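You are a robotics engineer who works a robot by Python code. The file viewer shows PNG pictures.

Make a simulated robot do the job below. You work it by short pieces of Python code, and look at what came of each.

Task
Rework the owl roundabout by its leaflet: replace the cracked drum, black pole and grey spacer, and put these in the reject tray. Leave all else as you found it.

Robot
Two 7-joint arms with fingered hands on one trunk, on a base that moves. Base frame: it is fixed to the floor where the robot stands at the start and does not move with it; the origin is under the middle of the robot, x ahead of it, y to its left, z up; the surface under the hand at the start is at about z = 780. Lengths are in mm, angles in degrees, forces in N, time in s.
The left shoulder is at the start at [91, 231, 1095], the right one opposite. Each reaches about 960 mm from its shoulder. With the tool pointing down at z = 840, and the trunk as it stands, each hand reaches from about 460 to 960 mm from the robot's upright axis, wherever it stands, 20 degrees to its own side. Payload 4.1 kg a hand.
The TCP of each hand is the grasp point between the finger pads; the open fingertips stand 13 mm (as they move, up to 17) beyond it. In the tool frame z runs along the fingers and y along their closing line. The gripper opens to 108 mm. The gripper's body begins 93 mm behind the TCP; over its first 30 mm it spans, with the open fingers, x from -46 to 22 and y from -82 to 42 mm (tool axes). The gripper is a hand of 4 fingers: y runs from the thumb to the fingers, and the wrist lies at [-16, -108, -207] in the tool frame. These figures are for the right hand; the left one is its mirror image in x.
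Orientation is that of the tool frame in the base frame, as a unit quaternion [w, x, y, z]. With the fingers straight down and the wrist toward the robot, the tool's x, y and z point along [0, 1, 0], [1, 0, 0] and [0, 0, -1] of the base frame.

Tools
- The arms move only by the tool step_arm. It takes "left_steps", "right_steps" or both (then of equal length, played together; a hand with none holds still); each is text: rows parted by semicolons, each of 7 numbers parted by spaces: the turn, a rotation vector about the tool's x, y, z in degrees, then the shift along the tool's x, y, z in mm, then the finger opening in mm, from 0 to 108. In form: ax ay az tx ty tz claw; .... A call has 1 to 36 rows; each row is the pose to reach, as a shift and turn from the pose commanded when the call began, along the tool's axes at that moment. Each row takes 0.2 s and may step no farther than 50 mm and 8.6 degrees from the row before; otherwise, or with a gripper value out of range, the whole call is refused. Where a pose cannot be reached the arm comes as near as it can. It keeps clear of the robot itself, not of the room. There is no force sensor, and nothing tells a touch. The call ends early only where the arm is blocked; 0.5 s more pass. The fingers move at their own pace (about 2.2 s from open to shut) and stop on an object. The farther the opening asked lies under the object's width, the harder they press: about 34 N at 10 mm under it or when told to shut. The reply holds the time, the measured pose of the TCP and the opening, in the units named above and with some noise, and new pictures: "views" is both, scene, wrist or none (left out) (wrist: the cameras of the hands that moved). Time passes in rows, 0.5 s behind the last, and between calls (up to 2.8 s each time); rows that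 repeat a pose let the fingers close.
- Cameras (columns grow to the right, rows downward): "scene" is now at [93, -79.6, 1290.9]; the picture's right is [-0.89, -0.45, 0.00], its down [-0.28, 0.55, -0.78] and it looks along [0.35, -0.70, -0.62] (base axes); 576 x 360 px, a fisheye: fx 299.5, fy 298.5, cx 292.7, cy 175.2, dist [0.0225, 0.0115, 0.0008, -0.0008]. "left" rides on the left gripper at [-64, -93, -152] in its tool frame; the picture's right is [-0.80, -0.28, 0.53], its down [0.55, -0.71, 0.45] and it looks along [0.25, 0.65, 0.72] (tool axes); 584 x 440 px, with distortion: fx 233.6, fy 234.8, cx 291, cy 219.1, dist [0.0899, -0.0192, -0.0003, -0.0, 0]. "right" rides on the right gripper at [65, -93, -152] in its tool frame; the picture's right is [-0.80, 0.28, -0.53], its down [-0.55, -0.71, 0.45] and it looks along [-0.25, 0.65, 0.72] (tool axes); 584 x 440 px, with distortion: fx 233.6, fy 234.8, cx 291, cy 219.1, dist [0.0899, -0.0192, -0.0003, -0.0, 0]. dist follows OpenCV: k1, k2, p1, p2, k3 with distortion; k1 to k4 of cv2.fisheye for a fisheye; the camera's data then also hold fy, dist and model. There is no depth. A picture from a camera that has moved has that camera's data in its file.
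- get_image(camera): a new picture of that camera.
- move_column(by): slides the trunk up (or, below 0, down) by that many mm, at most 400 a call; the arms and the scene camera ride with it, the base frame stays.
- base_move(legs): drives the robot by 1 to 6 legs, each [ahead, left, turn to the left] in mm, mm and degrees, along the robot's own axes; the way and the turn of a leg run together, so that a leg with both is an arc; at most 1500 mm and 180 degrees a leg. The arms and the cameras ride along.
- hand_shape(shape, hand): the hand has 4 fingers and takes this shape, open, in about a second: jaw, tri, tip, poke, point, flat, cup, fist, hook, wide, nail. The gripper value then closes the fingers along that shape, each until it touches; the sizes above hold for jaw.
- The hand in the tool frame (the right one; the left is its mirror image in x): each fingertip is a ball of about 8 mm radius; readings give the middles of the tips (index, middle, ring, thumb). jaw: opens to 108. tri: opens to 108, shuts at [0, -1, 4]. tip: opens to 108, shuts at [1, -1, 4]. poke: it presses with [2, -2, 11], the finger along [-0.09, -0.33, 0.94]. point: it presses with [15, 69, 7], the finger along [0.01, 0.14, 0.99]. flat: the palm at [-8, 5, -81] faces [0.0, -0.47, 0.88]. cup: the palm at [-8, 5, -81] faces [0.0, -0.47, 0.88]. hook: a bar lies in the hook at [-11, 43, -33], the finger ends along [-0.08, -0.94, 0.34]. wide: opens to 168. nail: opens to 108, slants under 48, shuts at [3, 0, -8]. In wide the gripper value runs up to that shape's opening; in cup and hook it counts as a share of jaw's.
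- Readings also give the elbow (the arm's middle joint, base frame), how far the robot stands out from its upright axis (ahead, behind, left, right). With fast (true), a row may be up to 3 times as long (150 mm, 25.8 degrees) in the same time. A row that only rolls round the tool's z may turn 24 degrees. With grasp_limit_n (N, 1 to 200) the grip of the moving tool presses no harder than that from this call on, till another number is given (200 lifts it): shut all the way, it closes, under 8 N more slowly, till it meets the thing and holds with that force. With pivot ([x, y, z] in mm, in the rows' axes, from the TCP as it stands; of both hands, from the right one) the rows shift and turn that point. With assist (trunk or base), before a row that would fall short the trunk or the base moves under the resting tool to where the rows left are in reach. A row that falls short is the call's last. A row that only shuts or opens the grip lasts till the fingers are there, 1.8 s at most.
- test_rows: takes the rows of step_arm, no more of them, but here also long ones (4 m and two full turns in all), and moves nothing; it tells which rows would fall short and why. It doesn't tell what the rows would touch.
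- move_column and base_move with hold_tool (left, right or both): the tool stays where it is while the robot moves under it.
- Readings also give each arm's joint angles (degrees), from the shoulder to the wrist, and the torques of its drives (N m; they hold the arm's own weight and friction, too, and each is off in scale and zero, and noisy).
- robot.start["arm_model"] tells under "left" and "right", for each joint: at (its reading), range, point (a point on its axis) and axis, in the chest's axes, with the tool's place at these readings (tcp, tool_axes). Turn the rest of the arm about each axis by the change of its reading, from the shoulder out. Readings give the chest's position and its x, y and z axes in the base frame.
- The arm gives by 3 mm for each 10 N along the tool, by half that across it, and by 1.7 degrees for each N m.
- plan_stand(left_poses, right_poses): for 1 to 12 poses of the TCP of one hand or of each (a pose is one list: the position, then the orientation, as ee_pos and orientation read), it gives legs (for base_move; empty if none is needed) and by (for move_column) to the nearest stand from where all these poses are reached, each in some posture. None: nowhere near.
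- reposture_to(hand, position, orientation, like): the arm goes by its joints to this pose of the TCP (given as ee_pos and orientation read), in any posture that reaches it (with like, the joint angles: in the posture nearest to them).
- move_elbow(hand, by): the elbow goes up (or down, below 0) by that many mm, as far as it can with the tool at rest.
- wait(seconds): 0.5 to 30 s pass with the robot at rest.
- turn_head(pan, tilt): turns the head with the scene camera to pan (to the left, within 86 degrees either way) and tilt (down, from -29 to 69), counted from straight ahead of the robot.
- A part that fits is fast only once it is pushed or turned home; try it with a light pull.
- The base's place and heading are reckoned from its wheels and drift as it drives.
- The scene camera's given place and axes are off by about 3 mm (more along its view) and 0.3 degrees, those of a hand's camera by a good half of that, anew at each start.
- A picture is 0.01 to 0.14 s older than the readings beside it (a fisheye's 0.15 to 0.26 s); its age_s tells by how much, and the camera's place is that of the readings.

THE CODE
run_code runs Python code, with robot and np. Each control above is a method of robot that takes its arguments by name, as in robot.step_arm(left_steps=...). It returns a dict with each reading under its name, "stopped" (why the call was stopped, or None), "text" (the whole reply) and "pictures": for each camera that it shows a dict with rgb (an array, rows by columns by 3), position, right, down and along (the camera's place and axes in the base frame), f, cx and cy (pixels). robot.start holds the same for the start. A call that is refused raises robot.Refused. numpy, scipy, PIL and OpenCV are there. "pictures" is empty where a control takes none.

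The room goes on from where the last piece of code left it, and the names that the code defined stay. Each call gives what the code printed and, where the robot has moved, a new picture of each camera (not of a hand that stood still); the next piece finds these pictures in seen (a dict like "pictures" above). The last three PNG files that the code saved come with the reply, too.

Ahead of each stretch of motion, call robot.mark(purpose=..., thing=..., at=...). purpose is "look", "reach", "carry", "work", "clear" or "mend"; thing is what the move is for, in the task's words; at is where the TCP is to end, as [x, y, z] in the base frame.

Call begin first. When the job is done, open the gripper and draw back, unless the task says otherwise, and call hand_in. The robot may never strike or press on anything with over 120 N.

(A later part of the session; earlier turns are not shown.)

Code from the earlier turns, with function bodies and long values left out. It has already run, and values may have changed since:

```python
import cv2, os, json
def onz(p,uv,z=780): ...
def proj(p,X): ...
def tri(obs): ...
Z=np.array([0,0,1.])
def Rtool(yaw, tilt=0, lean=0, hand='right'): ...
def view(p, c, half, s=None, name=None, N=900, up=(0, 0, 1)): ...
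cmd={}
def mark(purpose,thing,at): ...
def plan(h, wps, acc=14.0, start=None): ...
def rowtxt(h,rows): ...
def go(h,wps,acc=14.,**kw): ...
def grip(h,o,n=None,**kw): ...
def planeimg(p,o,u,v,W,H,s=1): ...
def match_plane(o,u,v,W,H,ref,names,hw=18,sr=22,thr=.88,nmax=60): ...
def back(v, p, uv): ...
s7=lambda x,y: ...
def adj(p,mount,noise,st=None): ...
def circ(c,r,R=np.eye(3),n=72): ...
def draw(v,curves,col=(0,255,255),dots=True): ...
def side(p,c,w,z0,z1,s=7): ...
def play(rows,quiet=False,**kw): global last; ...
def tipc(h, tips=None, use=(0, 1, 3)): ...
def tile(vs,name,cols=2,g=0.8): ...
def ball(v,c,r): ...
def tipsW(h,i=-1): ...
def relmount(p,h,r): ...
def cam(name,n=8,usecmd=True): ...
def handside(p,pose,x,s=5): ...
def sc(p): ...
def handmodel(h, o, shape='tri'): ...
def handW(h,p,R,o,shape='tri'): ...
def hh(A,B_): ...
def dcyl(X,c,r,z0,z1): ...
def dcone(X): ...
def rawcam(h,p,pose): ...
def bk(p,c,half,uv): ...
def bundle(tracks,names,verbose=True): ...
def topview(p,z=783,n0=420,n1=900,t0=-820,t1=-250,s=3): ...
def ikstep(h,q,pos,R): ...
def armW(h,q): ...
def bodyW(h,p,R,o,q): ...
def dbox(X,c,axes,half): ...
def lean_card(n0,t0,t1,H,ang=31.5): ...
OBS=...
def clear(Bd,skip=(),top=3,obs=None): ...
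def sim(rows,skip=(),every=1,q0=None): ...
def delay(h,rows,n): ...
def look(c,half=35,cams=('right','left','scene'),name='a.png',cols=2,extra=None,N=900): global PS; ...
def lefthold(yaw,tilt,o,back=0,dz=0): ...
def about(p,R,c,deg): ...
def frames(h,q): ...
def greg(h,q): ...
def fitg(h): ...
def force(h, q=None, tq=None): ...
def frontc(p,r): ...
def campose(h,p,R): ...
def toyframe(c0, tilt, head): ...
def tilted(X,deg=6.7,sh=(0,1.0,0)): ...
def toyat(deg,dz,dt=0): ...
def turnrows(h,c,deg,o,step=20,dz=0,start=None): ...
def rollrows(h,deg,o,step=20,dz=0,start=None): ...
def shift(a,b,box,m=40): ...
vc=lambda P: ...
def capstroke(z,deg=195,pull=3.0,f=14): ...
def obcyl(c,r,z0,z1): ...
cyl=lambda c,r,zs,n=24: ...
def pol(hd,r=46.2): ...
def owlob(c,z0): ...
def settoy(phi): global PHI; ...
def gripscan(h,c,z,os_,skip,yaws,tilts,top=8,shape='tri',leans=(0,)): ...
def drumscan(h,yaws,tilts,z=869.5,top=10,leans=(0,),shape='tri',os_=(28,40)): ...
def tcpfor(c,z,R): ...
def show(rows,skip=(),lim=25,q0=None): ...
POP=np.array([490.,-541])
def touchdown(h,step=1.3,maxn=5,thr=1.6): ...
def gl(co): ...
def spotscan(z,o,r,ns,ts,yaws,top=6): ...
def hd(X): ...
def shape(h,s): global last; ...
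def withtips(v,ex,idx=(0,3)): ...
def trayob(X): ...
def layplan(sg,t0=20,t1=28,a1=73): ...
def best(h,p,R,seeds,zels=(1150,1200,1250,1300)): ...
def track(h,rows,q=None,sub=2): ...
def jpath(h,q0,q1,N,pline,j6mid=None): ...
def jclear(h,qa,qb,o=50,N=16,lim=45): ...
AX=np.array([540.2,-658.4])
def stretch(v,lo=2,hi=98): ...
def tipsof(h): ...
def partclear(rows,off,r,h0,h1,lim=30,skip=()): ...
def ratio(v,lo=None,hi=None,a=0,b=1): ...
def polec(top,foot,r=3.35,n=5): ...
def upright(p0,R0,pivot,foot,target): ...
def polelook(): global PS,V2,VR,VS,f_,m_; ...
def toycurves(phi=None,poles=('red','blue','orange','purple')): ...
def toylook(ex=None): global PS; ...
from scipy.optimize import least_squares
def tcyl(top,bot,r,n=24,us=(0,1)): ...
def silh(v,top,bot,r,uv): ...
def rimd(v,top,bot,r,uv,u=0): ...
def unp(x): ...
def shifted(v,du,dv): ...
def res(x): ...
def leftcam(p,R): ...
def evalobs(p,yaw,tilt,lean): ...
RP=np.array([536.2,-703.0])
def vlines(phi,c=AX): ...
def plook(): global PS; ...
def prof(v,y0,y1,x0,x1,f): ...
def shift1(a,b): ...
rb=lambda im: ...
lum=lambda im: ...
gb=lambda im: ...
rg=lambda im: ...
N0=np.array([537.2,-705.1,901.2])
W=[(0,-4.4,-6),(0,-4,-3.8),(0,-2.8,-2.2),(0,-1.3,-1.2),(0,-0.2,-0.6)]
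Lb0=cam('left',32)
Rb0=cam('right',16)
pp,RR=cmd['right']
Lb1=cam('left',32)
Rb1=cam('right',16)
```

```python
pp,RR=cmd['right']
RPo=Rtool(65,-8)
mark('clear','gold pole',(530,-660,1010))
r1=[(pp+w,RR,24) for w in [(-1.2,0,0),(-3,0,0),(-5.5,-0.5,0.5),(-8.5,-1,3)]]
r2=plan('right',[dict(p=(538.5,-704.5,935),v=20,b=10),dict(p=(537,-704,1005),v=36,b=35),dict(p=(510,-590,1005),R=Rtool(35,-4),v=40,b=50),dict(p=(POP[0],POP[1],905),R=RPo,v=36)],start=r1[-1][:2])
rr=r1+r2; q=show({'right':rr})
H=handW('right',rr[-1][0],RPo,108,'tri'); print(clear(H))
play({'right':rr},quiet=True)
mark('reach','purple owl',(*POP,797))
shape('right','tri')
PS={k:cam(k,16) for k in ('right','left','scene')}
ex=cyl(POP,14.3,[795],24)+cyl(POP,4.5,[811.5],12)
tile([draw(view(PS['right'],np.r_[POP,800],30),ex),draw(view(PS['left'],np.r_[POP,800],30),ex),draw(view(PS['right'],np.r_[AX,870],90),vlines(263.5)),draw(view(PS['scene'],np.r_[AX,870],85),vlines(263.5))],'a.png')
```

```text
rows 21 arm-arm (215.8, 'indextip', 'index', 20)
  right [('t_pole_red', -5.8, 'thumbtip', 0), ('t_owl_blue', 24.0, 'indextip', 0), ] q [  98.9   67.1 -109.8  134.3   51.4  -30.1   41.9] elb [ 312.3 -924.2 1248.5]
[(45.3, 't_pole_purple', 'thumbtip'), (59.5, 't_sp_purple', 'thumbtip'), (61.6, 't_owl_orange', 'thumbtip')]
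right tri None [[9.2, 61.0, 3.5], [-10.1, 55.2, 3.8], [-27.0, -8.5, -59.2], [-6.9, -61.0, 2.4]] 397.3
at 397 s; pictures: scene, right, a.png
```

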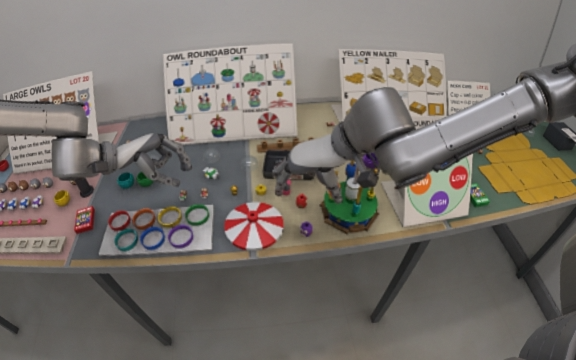

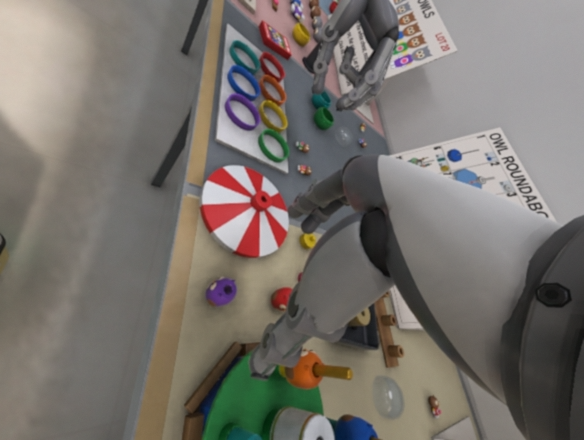

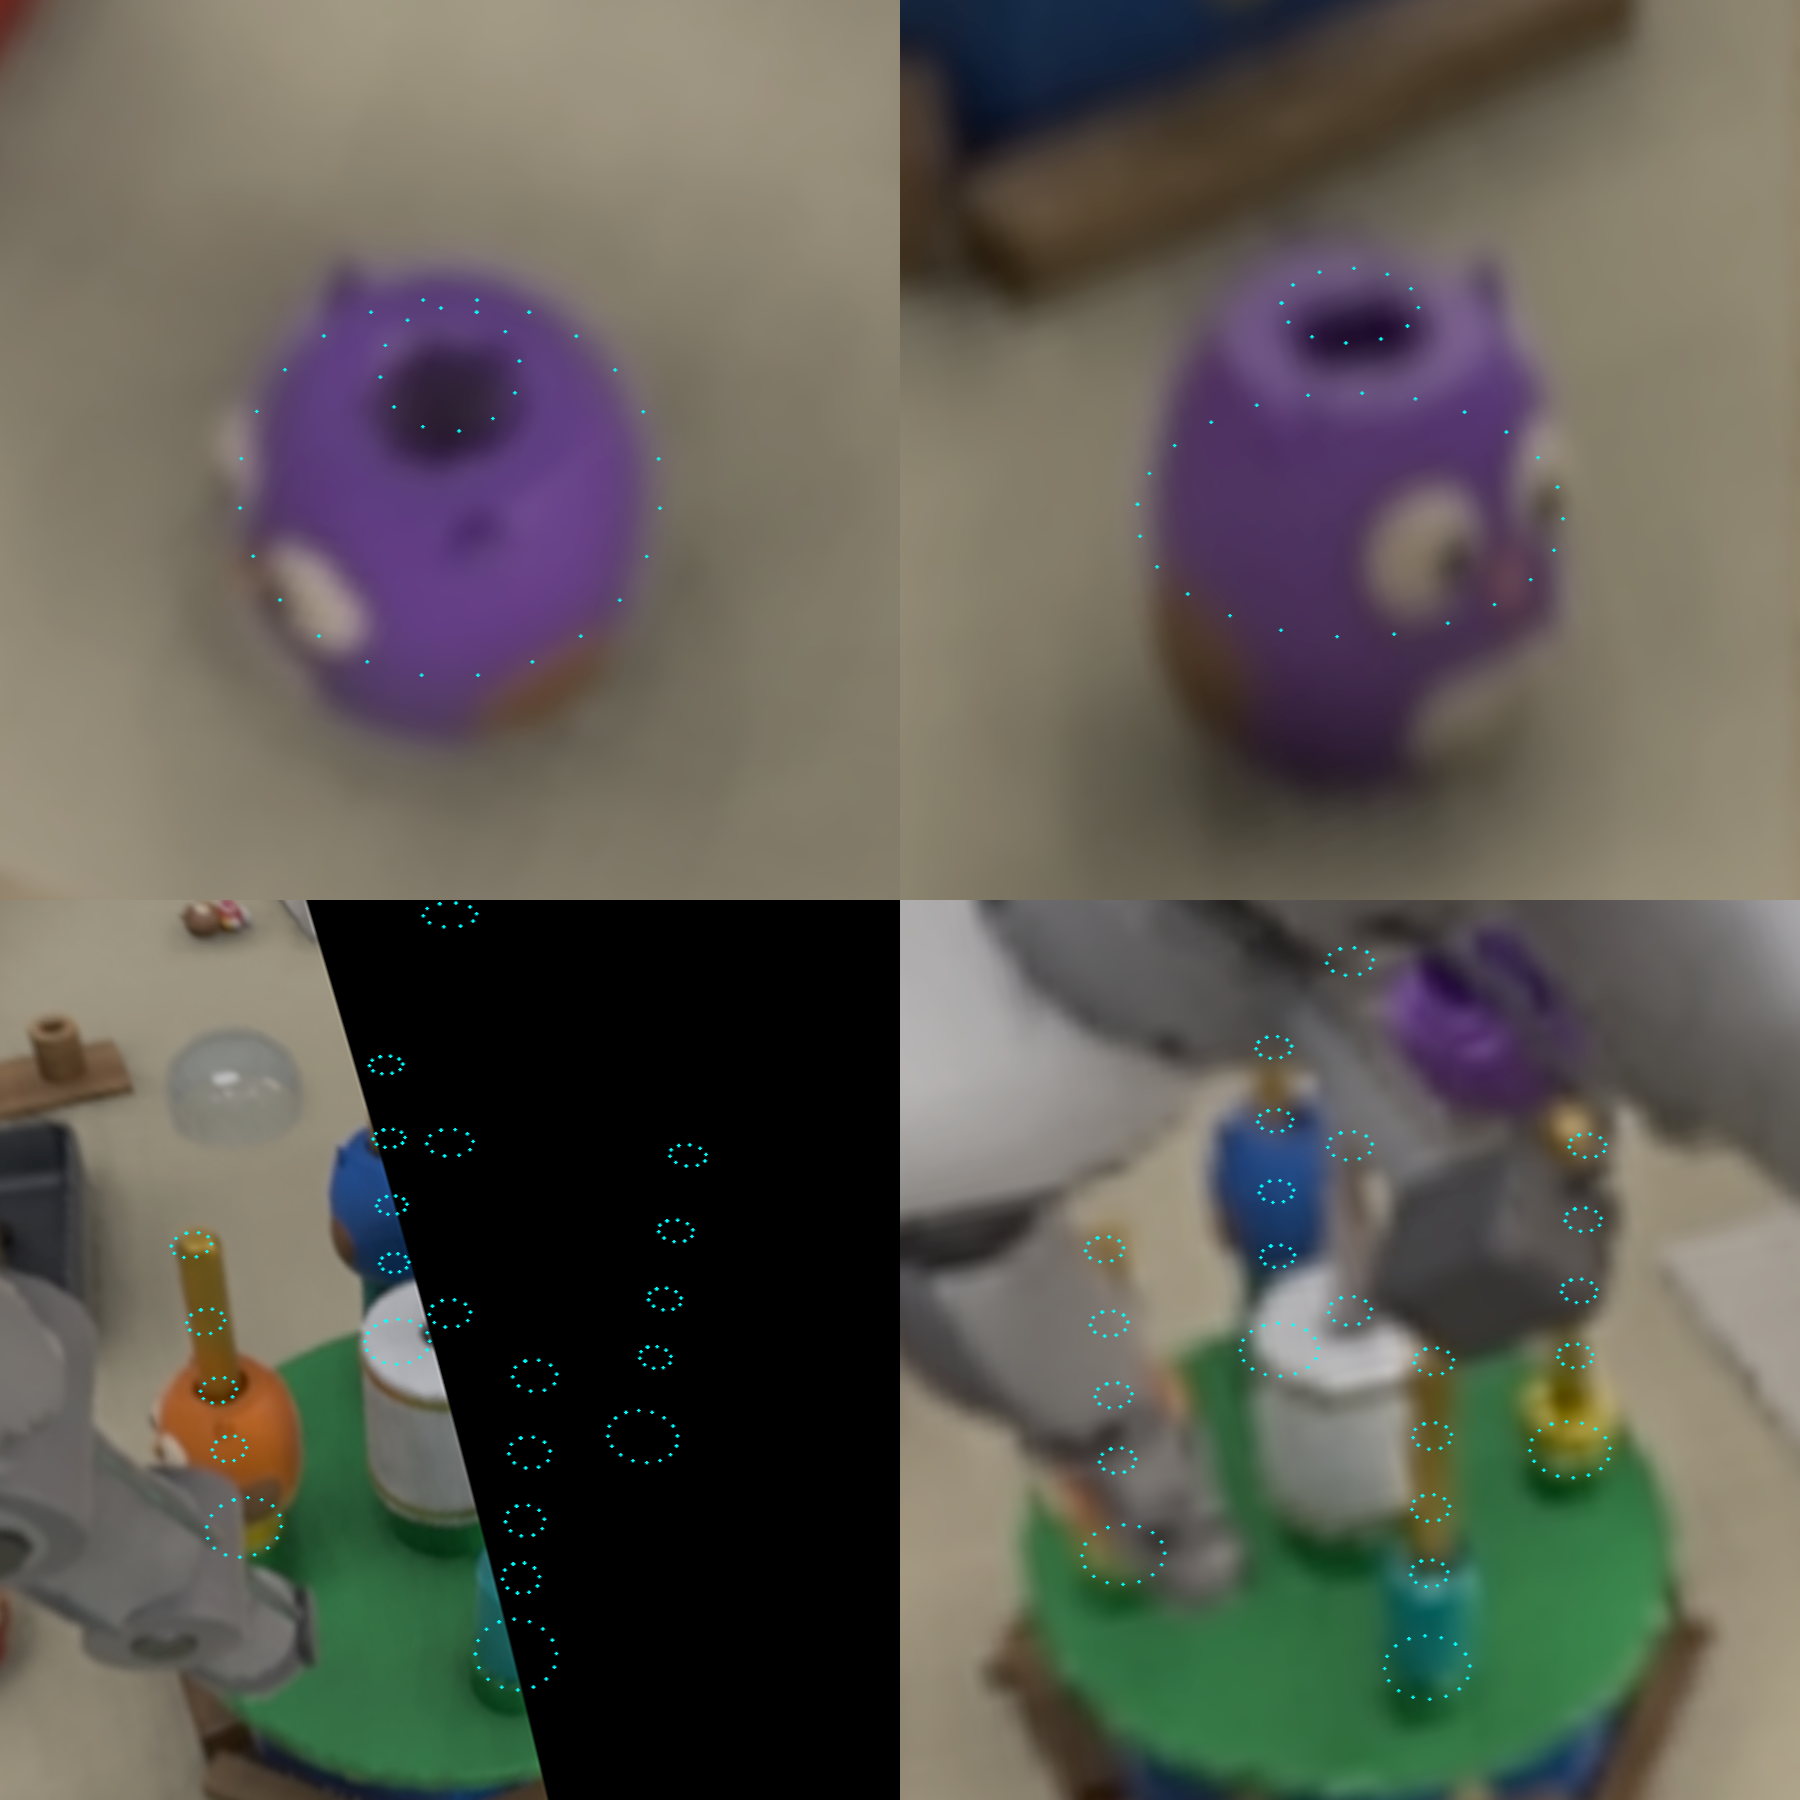

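```python
vr=view(PS['right'],np.r_[POP,800],30); vl=view(PS['left'],np.r_[POP,800],30)
X,e=tri([(vr,(448,403)),(vl,(457,330))]); print(X,e)
c=onz(vr,(448,403),809.5); e1=onz(vr,(343,280),810); e2=onz(vr,(472,533),810); d=e2-e1
print(c,e1,e2,np.degrees(np.arctan2(d[1],d[0]))%360-90, np.degrees(np.arctan2(*((e1+e2)/2-c)[1::-1])))
for yaw,tl in ((105,-8),(110,-8),(110,0),(115,0),(115,-4),(120,0)):
    R=Rtool(yaw,tl); p=np.r_[495,-651.5,875]
    rows=plan('right',[dict(p=p+[0,0,70],R=R),dict(p=p)]); Q,e,m,st=track('right',rows)
    print(yaw,tl,round(e,1),round(m),clear(bodyW('right',p,R,42,Q[-1]),top=4))
for yaw,tl in ((65,-8),(65,-4),(65,0),(70,0),(75,0),(60,0)):
    R=Rtool(yaw,tl); p=np.r_[c[:2],797]
    rows=plan('right',[dict(p=p+[0,0,70],R=R),dict(p=p)]); Q,e,m,st=track('right',rows)
    print(yaw,tl,round(e,1),round(m),clear(bodyW('right',p,R,42,Q[-1]),skip=('p_purple','table'),top=3))
```

```text
[ 489.2 -541.4  809.1] [[2.9, -4.7], [4.8, 2.5]]
[ 488.6 -541.5  809.5] [ 494.1 -531.8  810. ] [ 480.4 -546.5  810. ] 137.10746569966082 120.46036522213994
105 -8 0.2 10 [(11.6, 'axle', 'ring'), (13.4, 't_pole_purple', 'ring'), (14.3, 't_drum', 'thumbtip'), (17.1, 't_sp_purple', 'thumbtip')]
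110 -8 0.2 10 [(11.8, 't_drum', 'thumbtip'), (12.7, 'axle', 'ring'), (13.4, 't_pole_purple', 'ring'), (14.7, 't_pole_red', 'thumb')]
110 0 0.2 10 [(6.7, 'axle', 'ring'), (11.3, 't_pole_red', 'thumb'), (12.2, 't_drum', 'thumbtip'), (15.9, 't_pole_purple', 'thumbtip')]
115 0 0.2 10 [(7.6, 'axle', 'palm'), (8.8, 't_pole_red', 'thumb'), (9.6, 't_drum', 'thumbtip'), (16.0, 't_pole_purple', 'thumbtip')]
115 -4 0.2 10 [(9.4, 't_drum', 'thumbtip'), (10.2, 't_pole_red', 'thumb'), (10.8, 'axle', 'ring'), (15.5, 't_pole_purple', 'ring')]
120 0 0.2 10 [(7.0, 't_pole_red', 'thumb'), (7.1, 't_drum', 'thumbtip'), (8.6, 'axle', 'palm'), (16.1, 't_pole_purple', 'thumbtip')]
65 -8 0.1 10 [(11.8, 'canopy', 'index'), (29.1, 't_deck', 'thumb'), (34.8, 't_pole_purple', 'palm')]
65 -4 0.1 10 [(12.3, 'canopy', 'index'), (27.9, 't_deck', 'thumb'), (28.3, 't_pole_purple', 'palm')]
65 0 0.1 10 [(12.8, 'canopy', 'index'), (22.2, 't_pole_purple', 'wrist'), (26.5, 't_deck', 'thumb')]
70 0 0.2 10 [(13.5, 'canopy', 'index'), (20.1, 't_pole_purple', 'wrist'), (23.2, 't_deck', 'thumb')]
75 0 0.1 10 [(13.2, 'canopy', 'middle'), (18.0, 'axle', 'j6'), (18.8, 't_pole_purple', 'wrist')]
60 0 0.2 10 [(12.5, 'canopy', 'index'), (23.5, 't_pole_purple', 'palm'), (29.9, 't_pole_orange', 'palm')]
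at 397 s; pictures: none, as the robot has not moved
```

```python
RPo=Rtool(68,-8); OC=np.array([488.9,-541.5]); pg=tcpfor(OC,793.8,RPo); print(pg)
rr=plan('right',[dict(p=pg+[0,0,45],R=RPo,v=12,o=42,b=10),dict(p=pg+[0,0,6],v=14,b=3),dict(p=pg,v=5)],acc=9)
print(len(rr)); q=show({'right':rr})
play({'right':rr},quiet=True)
grip('right',0,6)
print(tipc('right'),force('right'))
PS={k:cam(k,12) for k in ('right','left')}
tile([view(PS[k],np.r_[OC,800],30) for k in PS],'a.png')
```

```text
[ 488.3 -541.6  797.4]
10
rows 10 arm-arm (207.7, 'indextip', 'index', 0)
  right [('table', 5.6, 'indextip', 9), ('p_purple', 6.7, 'thumbtip', 7), ('canopy', 12.7, 'index', 9), ] q [  82.    61.8 -108.4  127.6   33.9  -28.6   44.1] elb [ 334.  -925.4 1156.4]
right rows 1 cmd [ 488.3 -541.6  797.4] err [-1.   0.4  0.6] [-0.06, 0.21, 0.21] open 20.7 tips [[9.4, 14.4, 4.6], [-9.0, 17.0, 3.9], [-27.2, -7.3, -60.9], [-0.7, -21.6, 2.6]] 
   q [82.7, 62.0, -108.8, 127.8, 34.6, -28.4, 43.7] tq [17.84, 5.55, 7.71, 0.35, -1.17, 0.39, 0.03] elb [ 331.  -925.5 1159.5] t 401.3
(array([ 2. , -2.7]), np.float64(11.89795799985625), np.float64(-3.650074544247803)) ([-0.1, -0.8, 1.2], [1.0, 0.8, 1.1])
at 401 s; pictures: scene, right, a.png
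```

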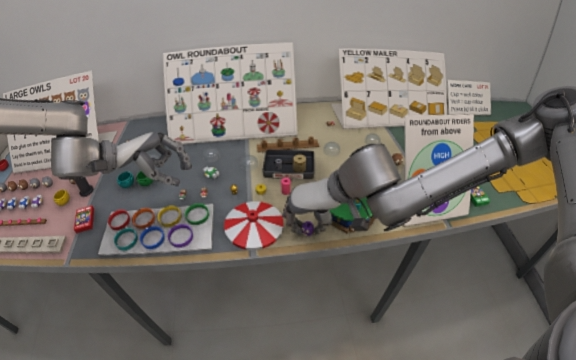

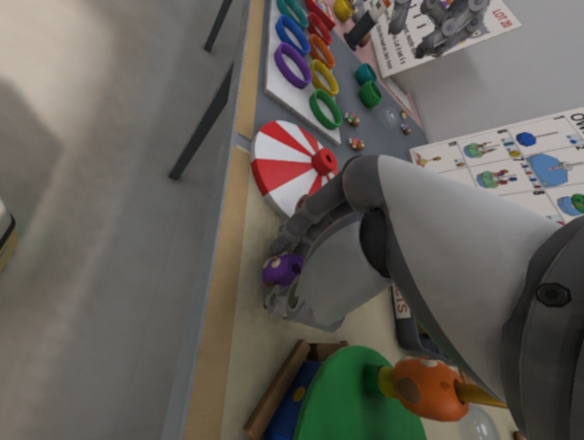

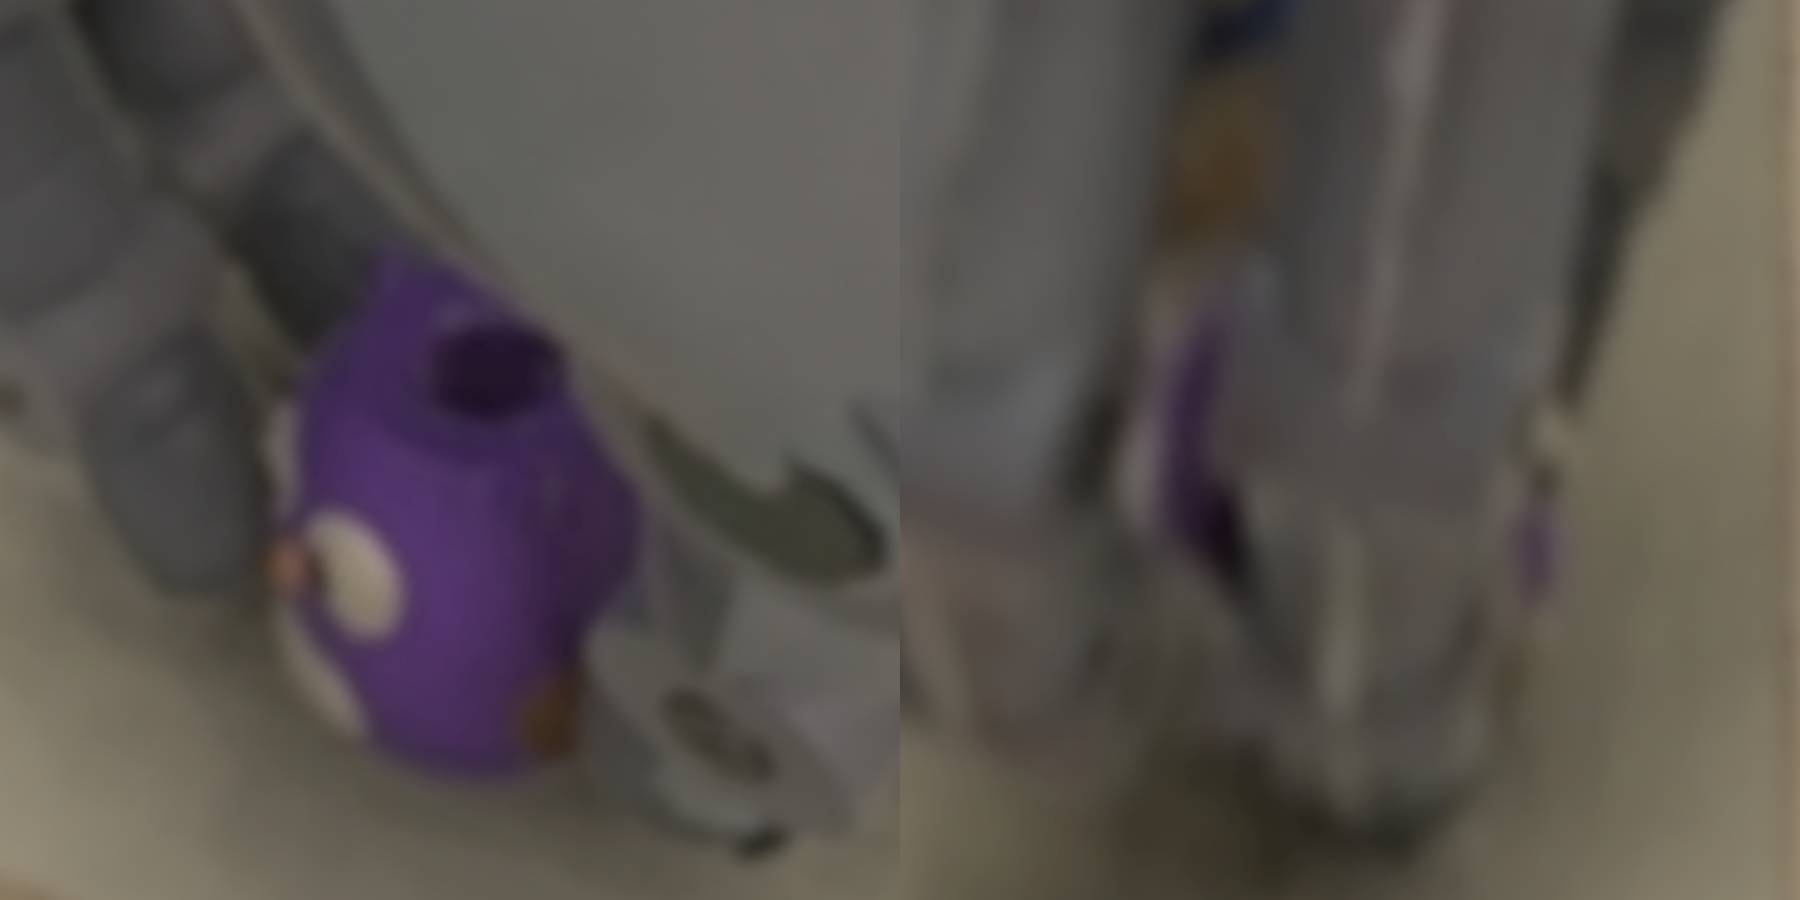

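```python
OBS.pop('p_purple',None)
pp,RR=cmd['right']; c,r_,zt=tipc('right'); OFF=RR.T@np.array([c[0],c[1],zt]); print(OFF)
PP=np.array([495.2,-651.3]); R2_=Rtool(106,-8); hov=np.r_[PP,930.5]-R2_@OFF
rr=plan('right',[dict(p=pp+[0,0,100],v=26,b=50),dict(p=hov+[-3,22,14],R=R2_,v=32,b=18),dict(p=hov,v=8)],acc=10)
q=show({'right':rr}); partclear(rr,(2,-2.5),14,-6,-2,lim=15)
mark('carry','purple owl onto its pole',hov-[0,0,59])
play({'right':rr})
PS={k:cam(k,16) for k in ('right','left','scene')}
VV={k:view(PS[k],np.r_[PP,918],32) for k in PS}
tile([draw(VV[k],cyl(PP,3.4,[908,890,870],14)) for k in VV],'a.png')
```

```text
[-2.4 -1.8  4. ]
rows 16 arm-arm (220.7, 'indextip', 'palm', 1)
  right [('table', 10.4, 'indextip', 0), ('t_pole_purple', 14.5, 'thumbtip', 15), ('axle', 20.7, 'ring', 15), ] q [ 99.1  76.9 -97.7 116.9 136.1 -47.9 -69.9] elb [ 262.9 -963.2 1260.4]
[('table', 3.0), ('t_pole_purple', 5.2)]
right rows 16 cmd [ 491.9 -650.4  934.2] err [-0.4 -0.9  1.4] [0.09, -0.13, 0.14] open 18.9 tips [[9.4, 14.4, 4.6], [-9.6, 17.1, 5.3], [-27.5, -5.2, -71.1], [-0.7, -21.6, 2.6]] 
   q [97.6, 77.4, -95.8, 117.2, 135.0, -48.6, -69.3] tq [17.7, 3.43, 8.59, -2.88, -0.55, 0.22, 0.1] elb [ 258.  -966.1 1258. ] t 405.0
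at 405 s; pictures: scene, right, a.png
```

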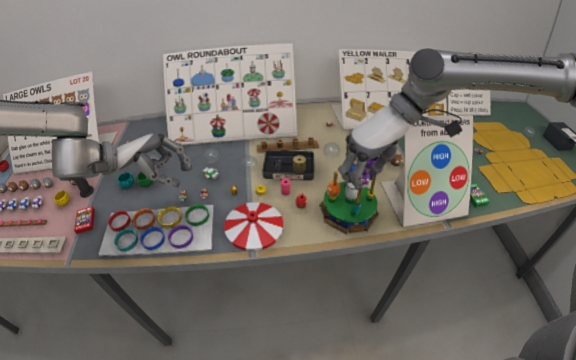

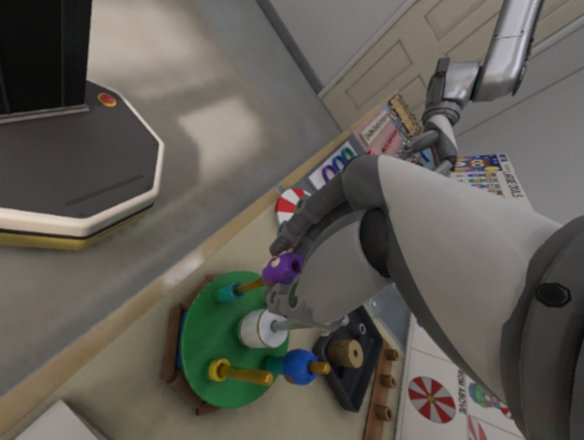

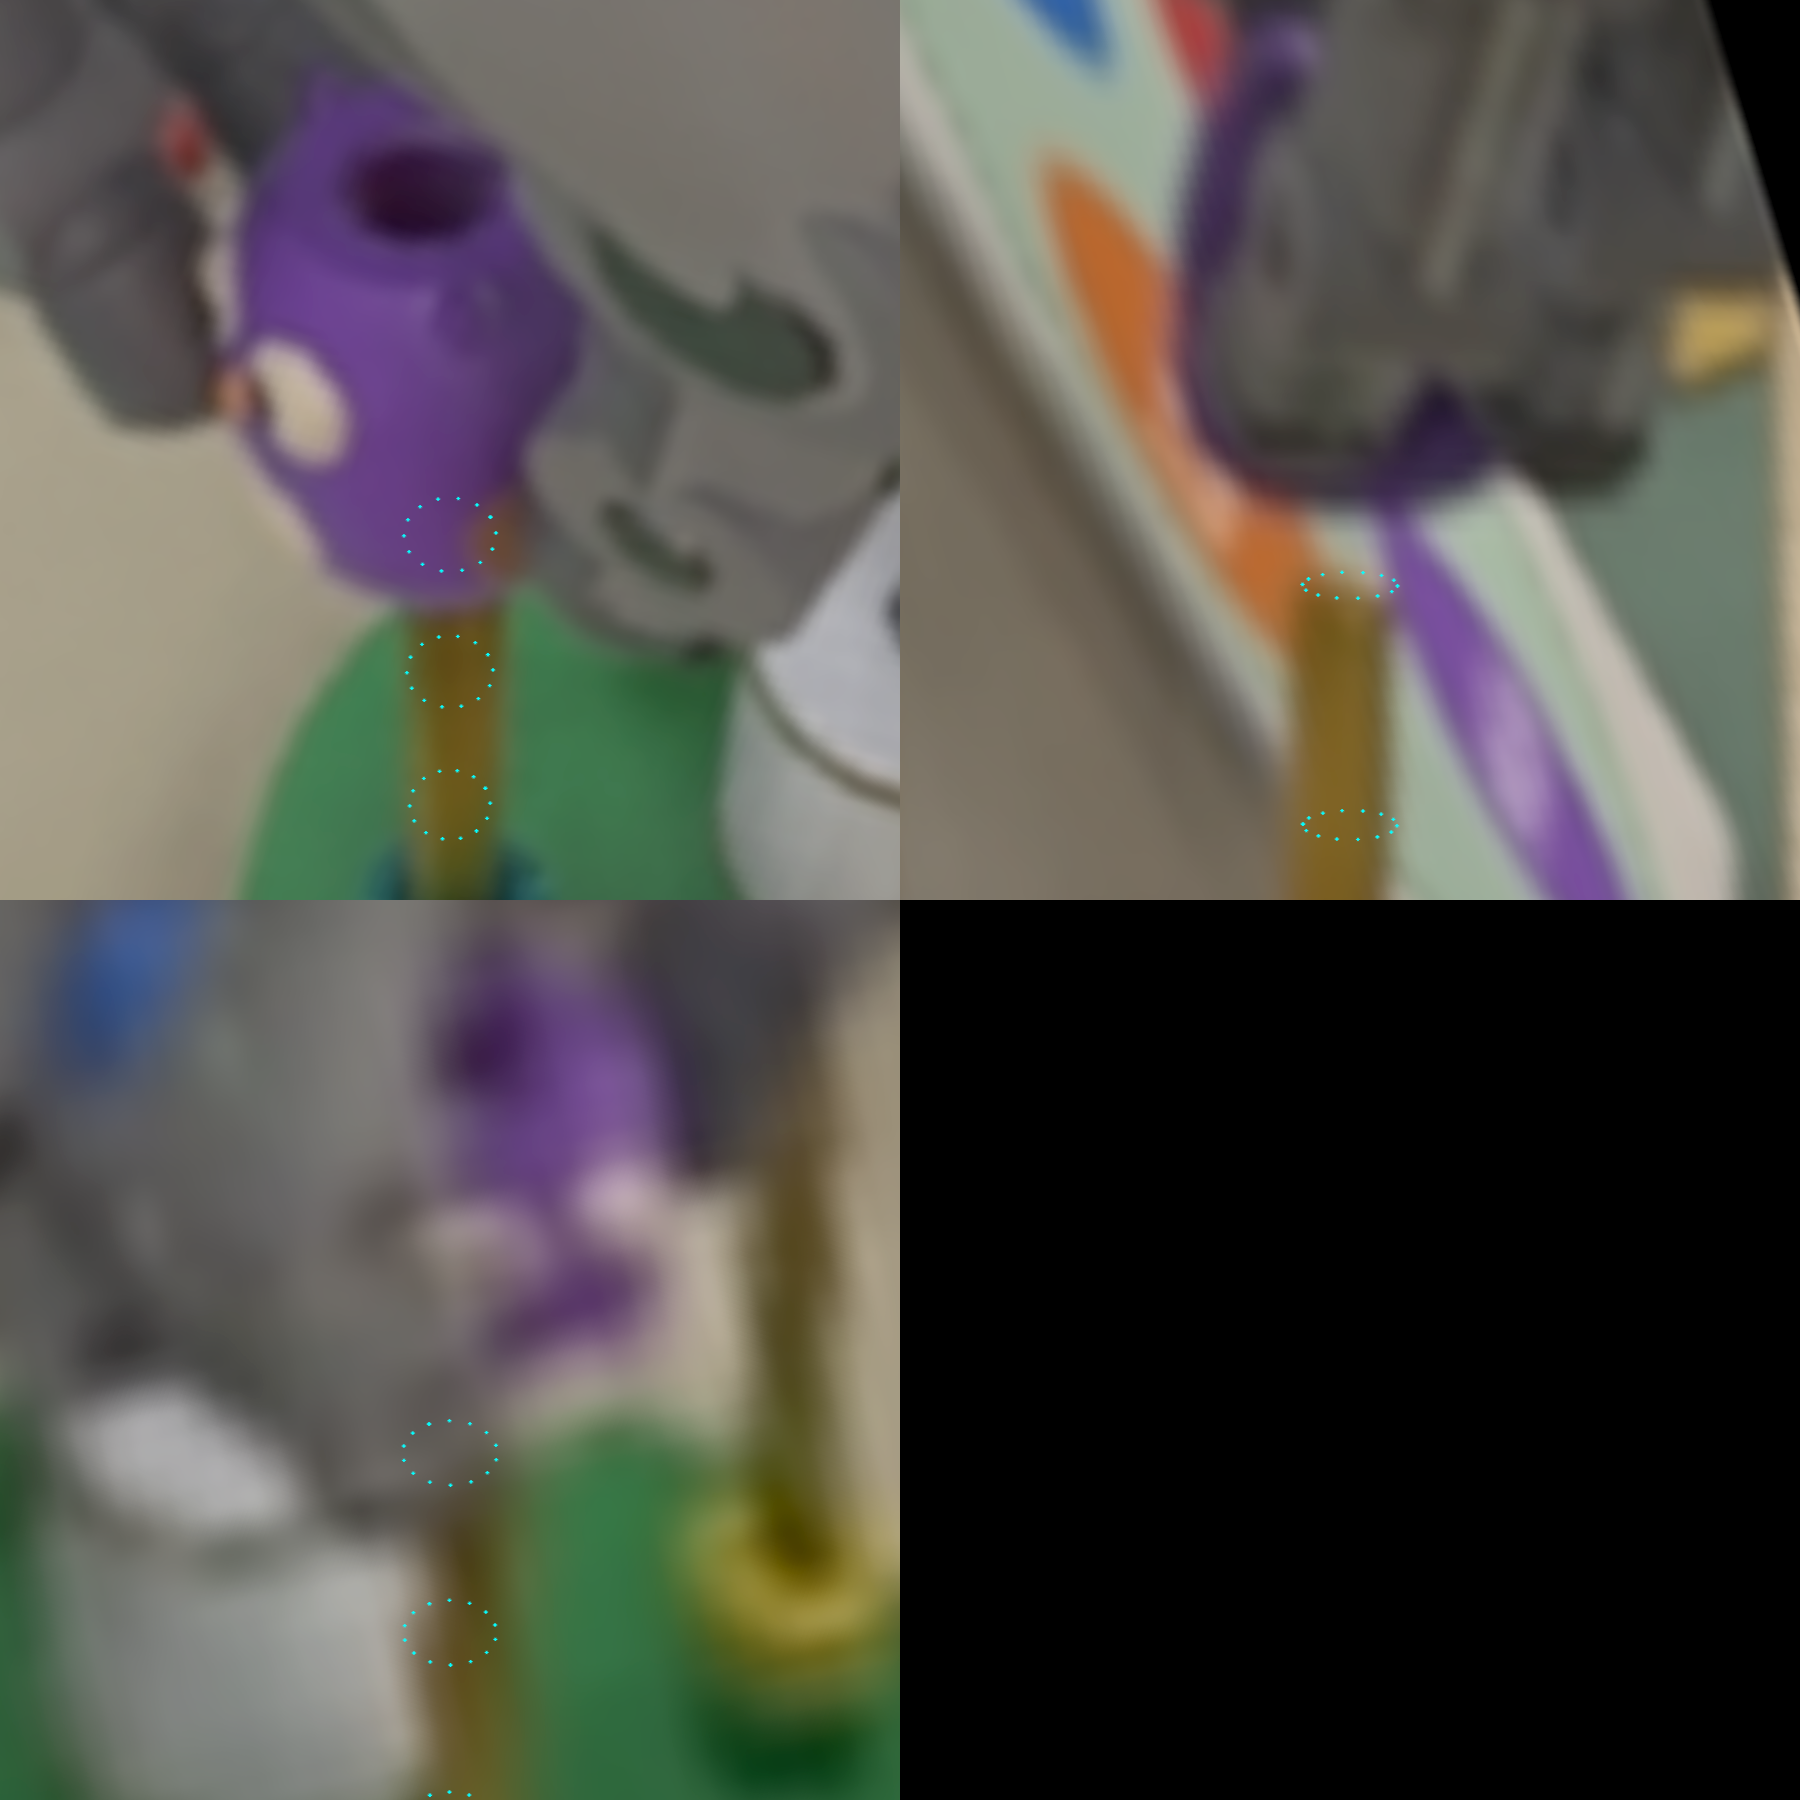

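```python
def owlpts(c,d,rm=13.6,n=36):
    e1=np.cross(d,[0,1,0]); e1/=np.linalg.norm(e1); e2=np.cross(d,e1); th=np.linspace(0,2*np.pi,n,endpoint=False)
    return [c+d*z+rm*np.sqrt(1-(z/19.7)**2)*(np.cos(th)[:,None]*e1+np.sin(th)[:,None]*e2) for z in np.linspace(-15.15,15.15,11)]
def fitowl(V,E,Hs,x0,wts):
    def un(x): d=np.array([x[3],x[4],1.]); return x[:3],d/np.linalg.norm(d),x[5]
    def res(x):
        c,d,rm=un(x); P_=np.vstack(owlpts(c,d,rm)); o=[]
        for k in V:
            hull=cv2.convexHull(proj(V[k],P_).astype(np.float32))
            o+=[wts[k]*cv2.pointPolygonTest(hull,(float(a),float(b)),True) for a,b in E.get(k,[])]
            if k in Hs: o+=list(1.5*wts[k]*(proj(V[k],c+d*14.8)-Hs[k]))
        return np.array(o+[x[3]*40,x[4]*40,(x[5]-13.6)*15])
    s=least_squares(res,x0,x_scale=[1,1,1,.05,.05,1],jac=lambda x:np.array([(res(x+d)-res(x-d))/(2*d.sum()) for d in np.diag([.1,.1,.1,.004,.004,.1])]).T)
    c,d,rm=un(s.x); print('centre',c,'tilt',np.round(np.degrees(s.x[3:5]),1),'r',round(rm,1),'top',c+d*15.15,'bottom',c-d*15.15,np.round(s.fun))
    return c,d,rm
V3={'right':shifted(VV['right'],5,0),'left':shifted(VV['left'],-10,0),'scene':shifted(VV['scene'],17,0)}
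E={'right':[(238,270),(250,200),(583,330),(330,572),(380,600),(430,610),(490,600),(290,510)],'left':[(278,300),(290,400),(320,465),(300,150),(335,60),(480,518),(560,502),(610,470)],'scene':[(675,250),(650,130)]}
c,d,rm=fitowl(V3,E,{'right':(420,190),'scene':(485,155)},[*PP,930,0,0,13.6],{'right':1,'left':.8,'scene':.5})
P_=owlpts(c,d,rm,18)
tile([draw(V3[k],[P_[0],P_[5],P_[10]]+tcyl(c+d*15.15,c-d*15.15,4.5,12)+cyl(PP,3.4,[908,890,870],14)) for k in V3],'a.png')
```

```text
centre [ 492.6 -652.3  930.6] tilt [0.8 5.1] r 13.6 top [ 492.8 -651.   945.7] bottom [ 492.4 -653.7  915.5] [  4. -10.  46.  -4.  -7.  -8.  -8.  13.  -1.   1.  -8. -15. -16.  -3. -13.  -1.   3.  -1.  -0. -19.  -5.  17.   1.   4.  -1.]
at 405 s; pictures: a.png
```

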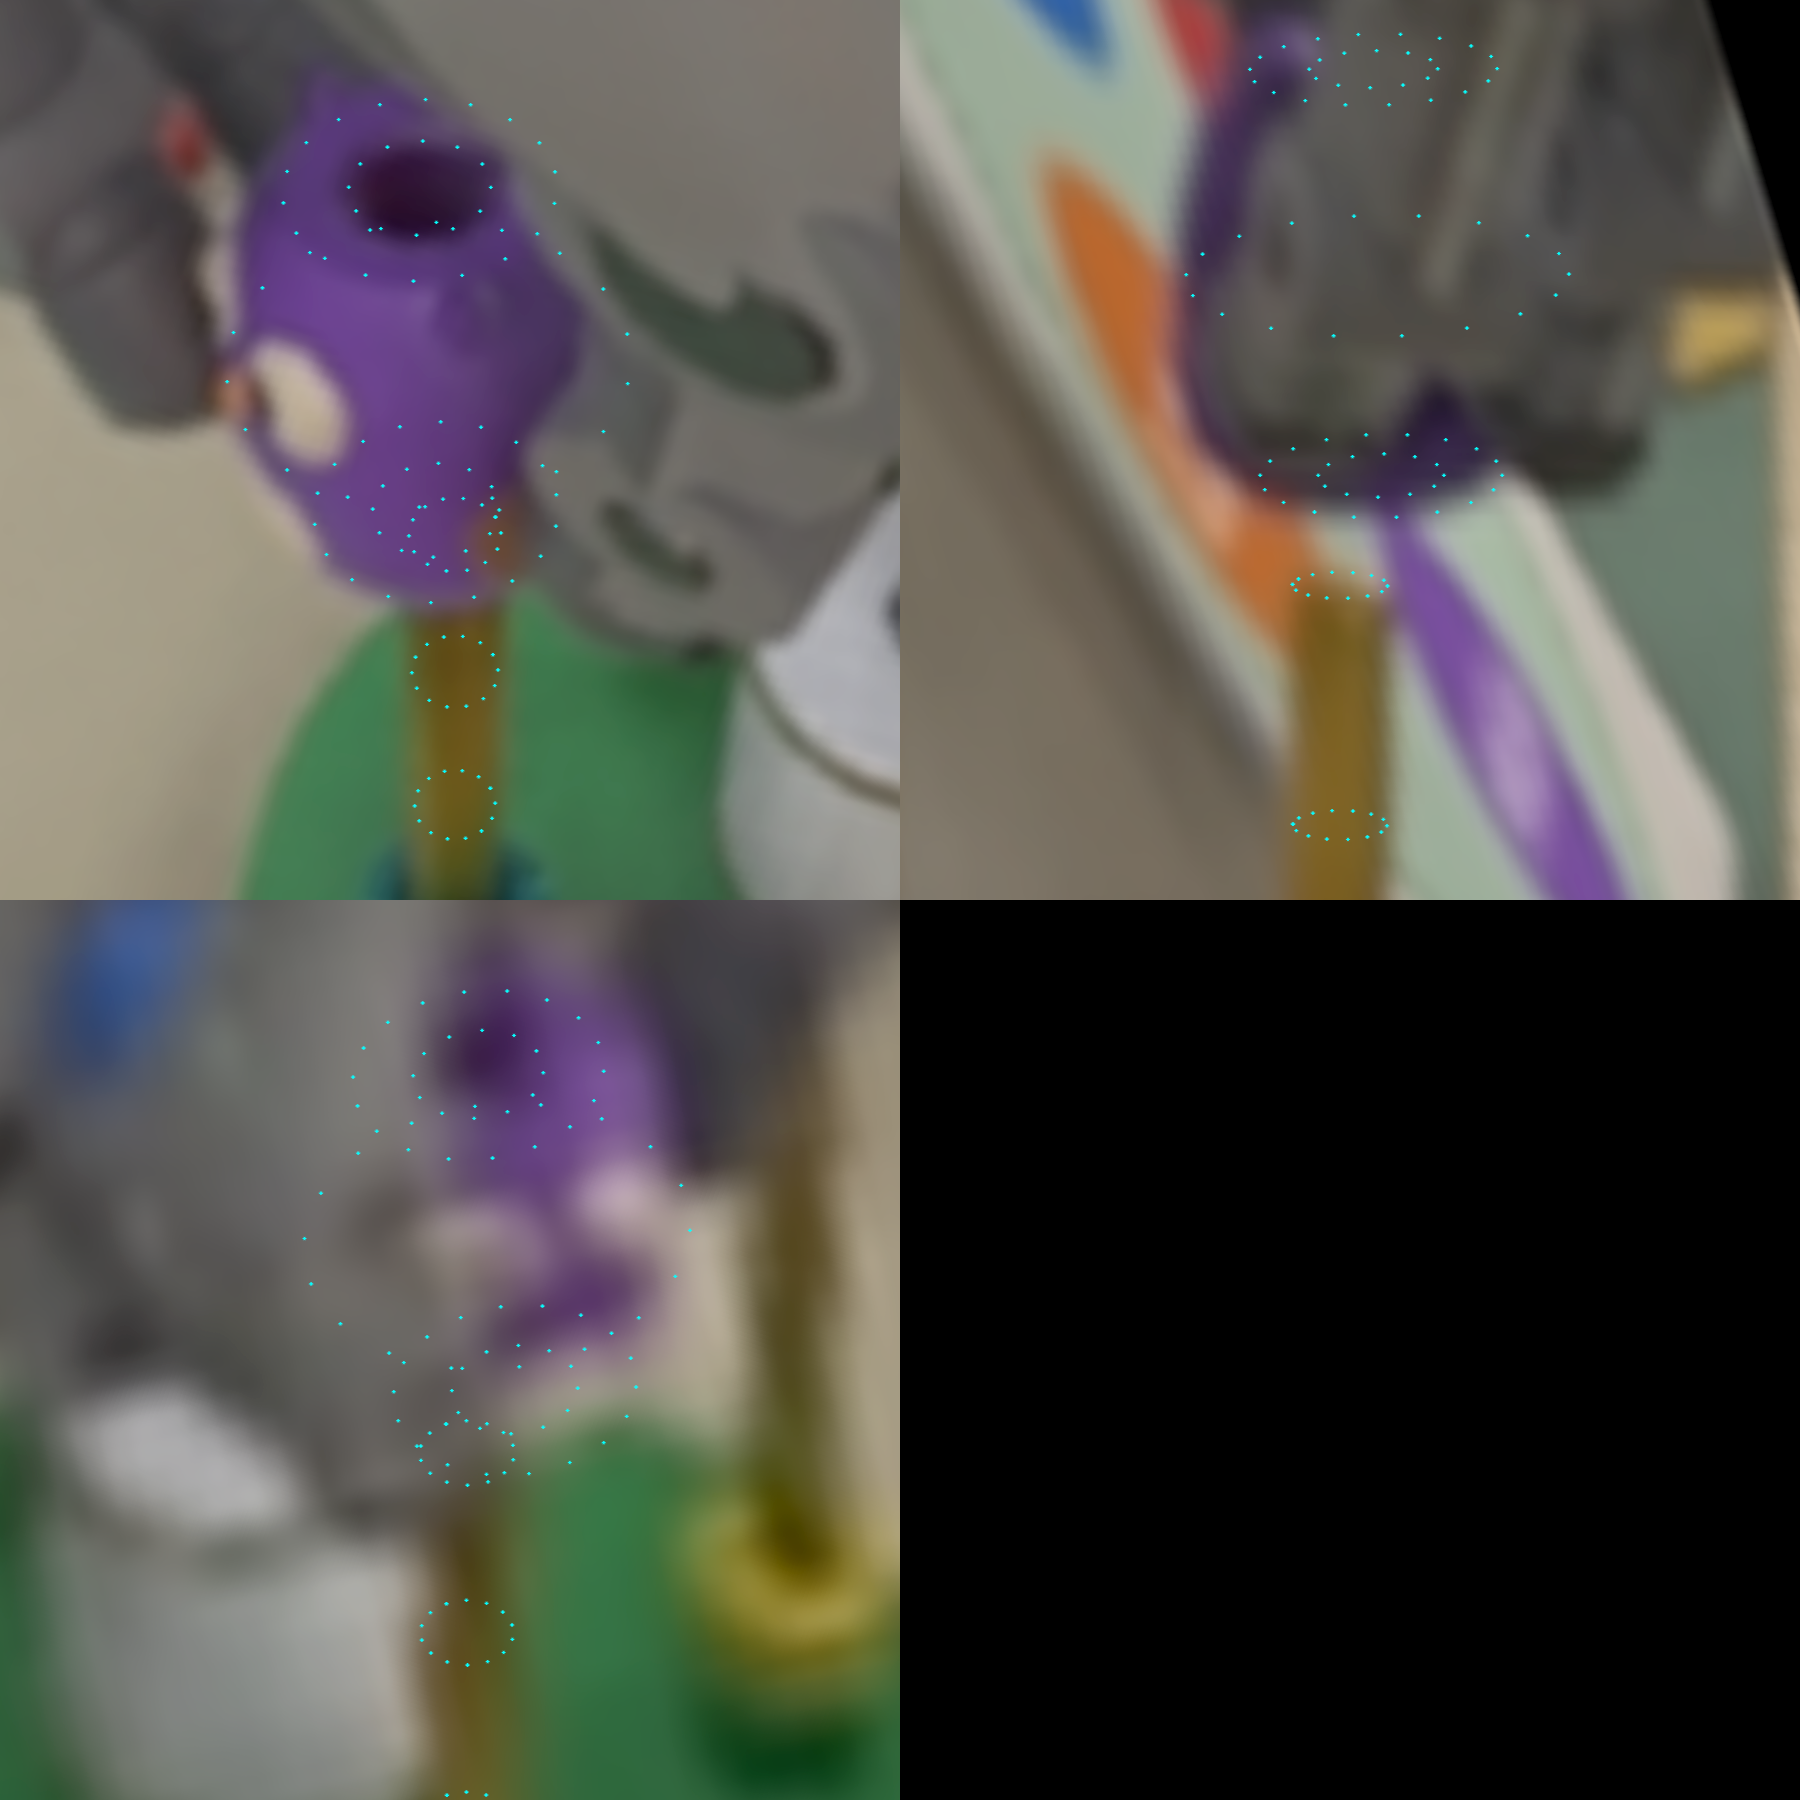

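```python
E['right'].remove((583,330))
c,d,rm=fitowl(V3,E,{'right':(420,190),'scene':(485,155)},[*PP,930,0,0,13.6],{'right':1,'left':.8,'scene':.5})
pp,RR=cmd['right']; top=c+d*15.15; bot=c-d*15.15
d2=d*.75+Z*.25; d2/=np.linalg.norm(d2); top=c+d2*15.15; bot=c-d2*15.15
OC_=RR.T@(c-pp); OD_=RR.T@d2
p1,R1=upright(pp,RR,top,bot,(*PP,911.5)); print(p1,R1[:,2])
rr=plan('right',[dict(p=p1,R=R1,v=8)],acc=7)
r3=plan('right',[dict(p=p1-[0,0,55],v=10,o=40)],start=(p1,R1))
q=show({'right':rr+r3},skip=('t_pole_purple',))
play({'right':rr})
def owllook(P0):
    global PS,VV
    PS={k:cam(k,16) for k in ('right','left','scene')}; pp,RR=cmd['right']; c=pp+RR@OC_; d=RR@OD_
    VV={k:view(PS[k],np.r_[P0,c[2]-10],32) for k in PS}; P_=owlpts(c,d,13.6,18)
    tile([draw(VV[k],[P_[0],P_[5],P_[10]]+tcyl(c+d*15.15,c-d*15.15,4.5,12)+cyl(P0,3.4,[908,890,870],14)) for k in VV]+[draw(view(PS['left'],np.r_[AX,885],75),vlines(263.5))],'a.png')
owllook(PP)
```

```text
centre [ 493.1 -652.9  930.9] tilt [-0.8  6.1] r 14.2 top [ 492.9 -651.3  945.9] bottom [ 493.3 -654.5  915.8] [  4.  -9.  -4.  -6.  -4.   1.  11.   4.   2.   4.  -5. -10.   7.  -5.  -3.  -1.  -7.   7. -12.  -2.  14.  -1.   4.   8.]
[ 494.1 -649.1  930.1] [ 0.1  0.1 -1. ]
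rows 12 arm-arm (316.4, 'indextip', 'middle', 10)
  right [('axle', 11.7, 'ring', 6), ('t_sp_purple', 12.8, 'thumbtip', 11), ('t_drum', 13.3, 'thumbtip', 10), ('t_pole_red', 18.6, 'thumb', 10), ] q [ 89.4  75.1 -95.4 114.6 137.2 -43.4 -77.3] elb [ 274.9 -968.4 1220.1]
right rows 5 cmd [ 494.1 -649.1  930.1] err [-0.8 -1.4  0.5] [-0.29, 0.17, 0.22] open 18.9 tips [[9.4, 14.4, 4.6], [-9.6, 17.1, 5.3], [-27.5, -5.2, -71.1], [-0.7, -21.6, 2.6]] 
   q [93.9, 77.6, -93.1, 114.9, 139.5, -48.7, -74.4] tq [17.29, 3.72, 9.28, -2.86, -0.25, 0.21, 0.01] elb [ 256.  -969.4 1246.2] t 406.1
at 406 s; pictures: scene, right, a.png
```

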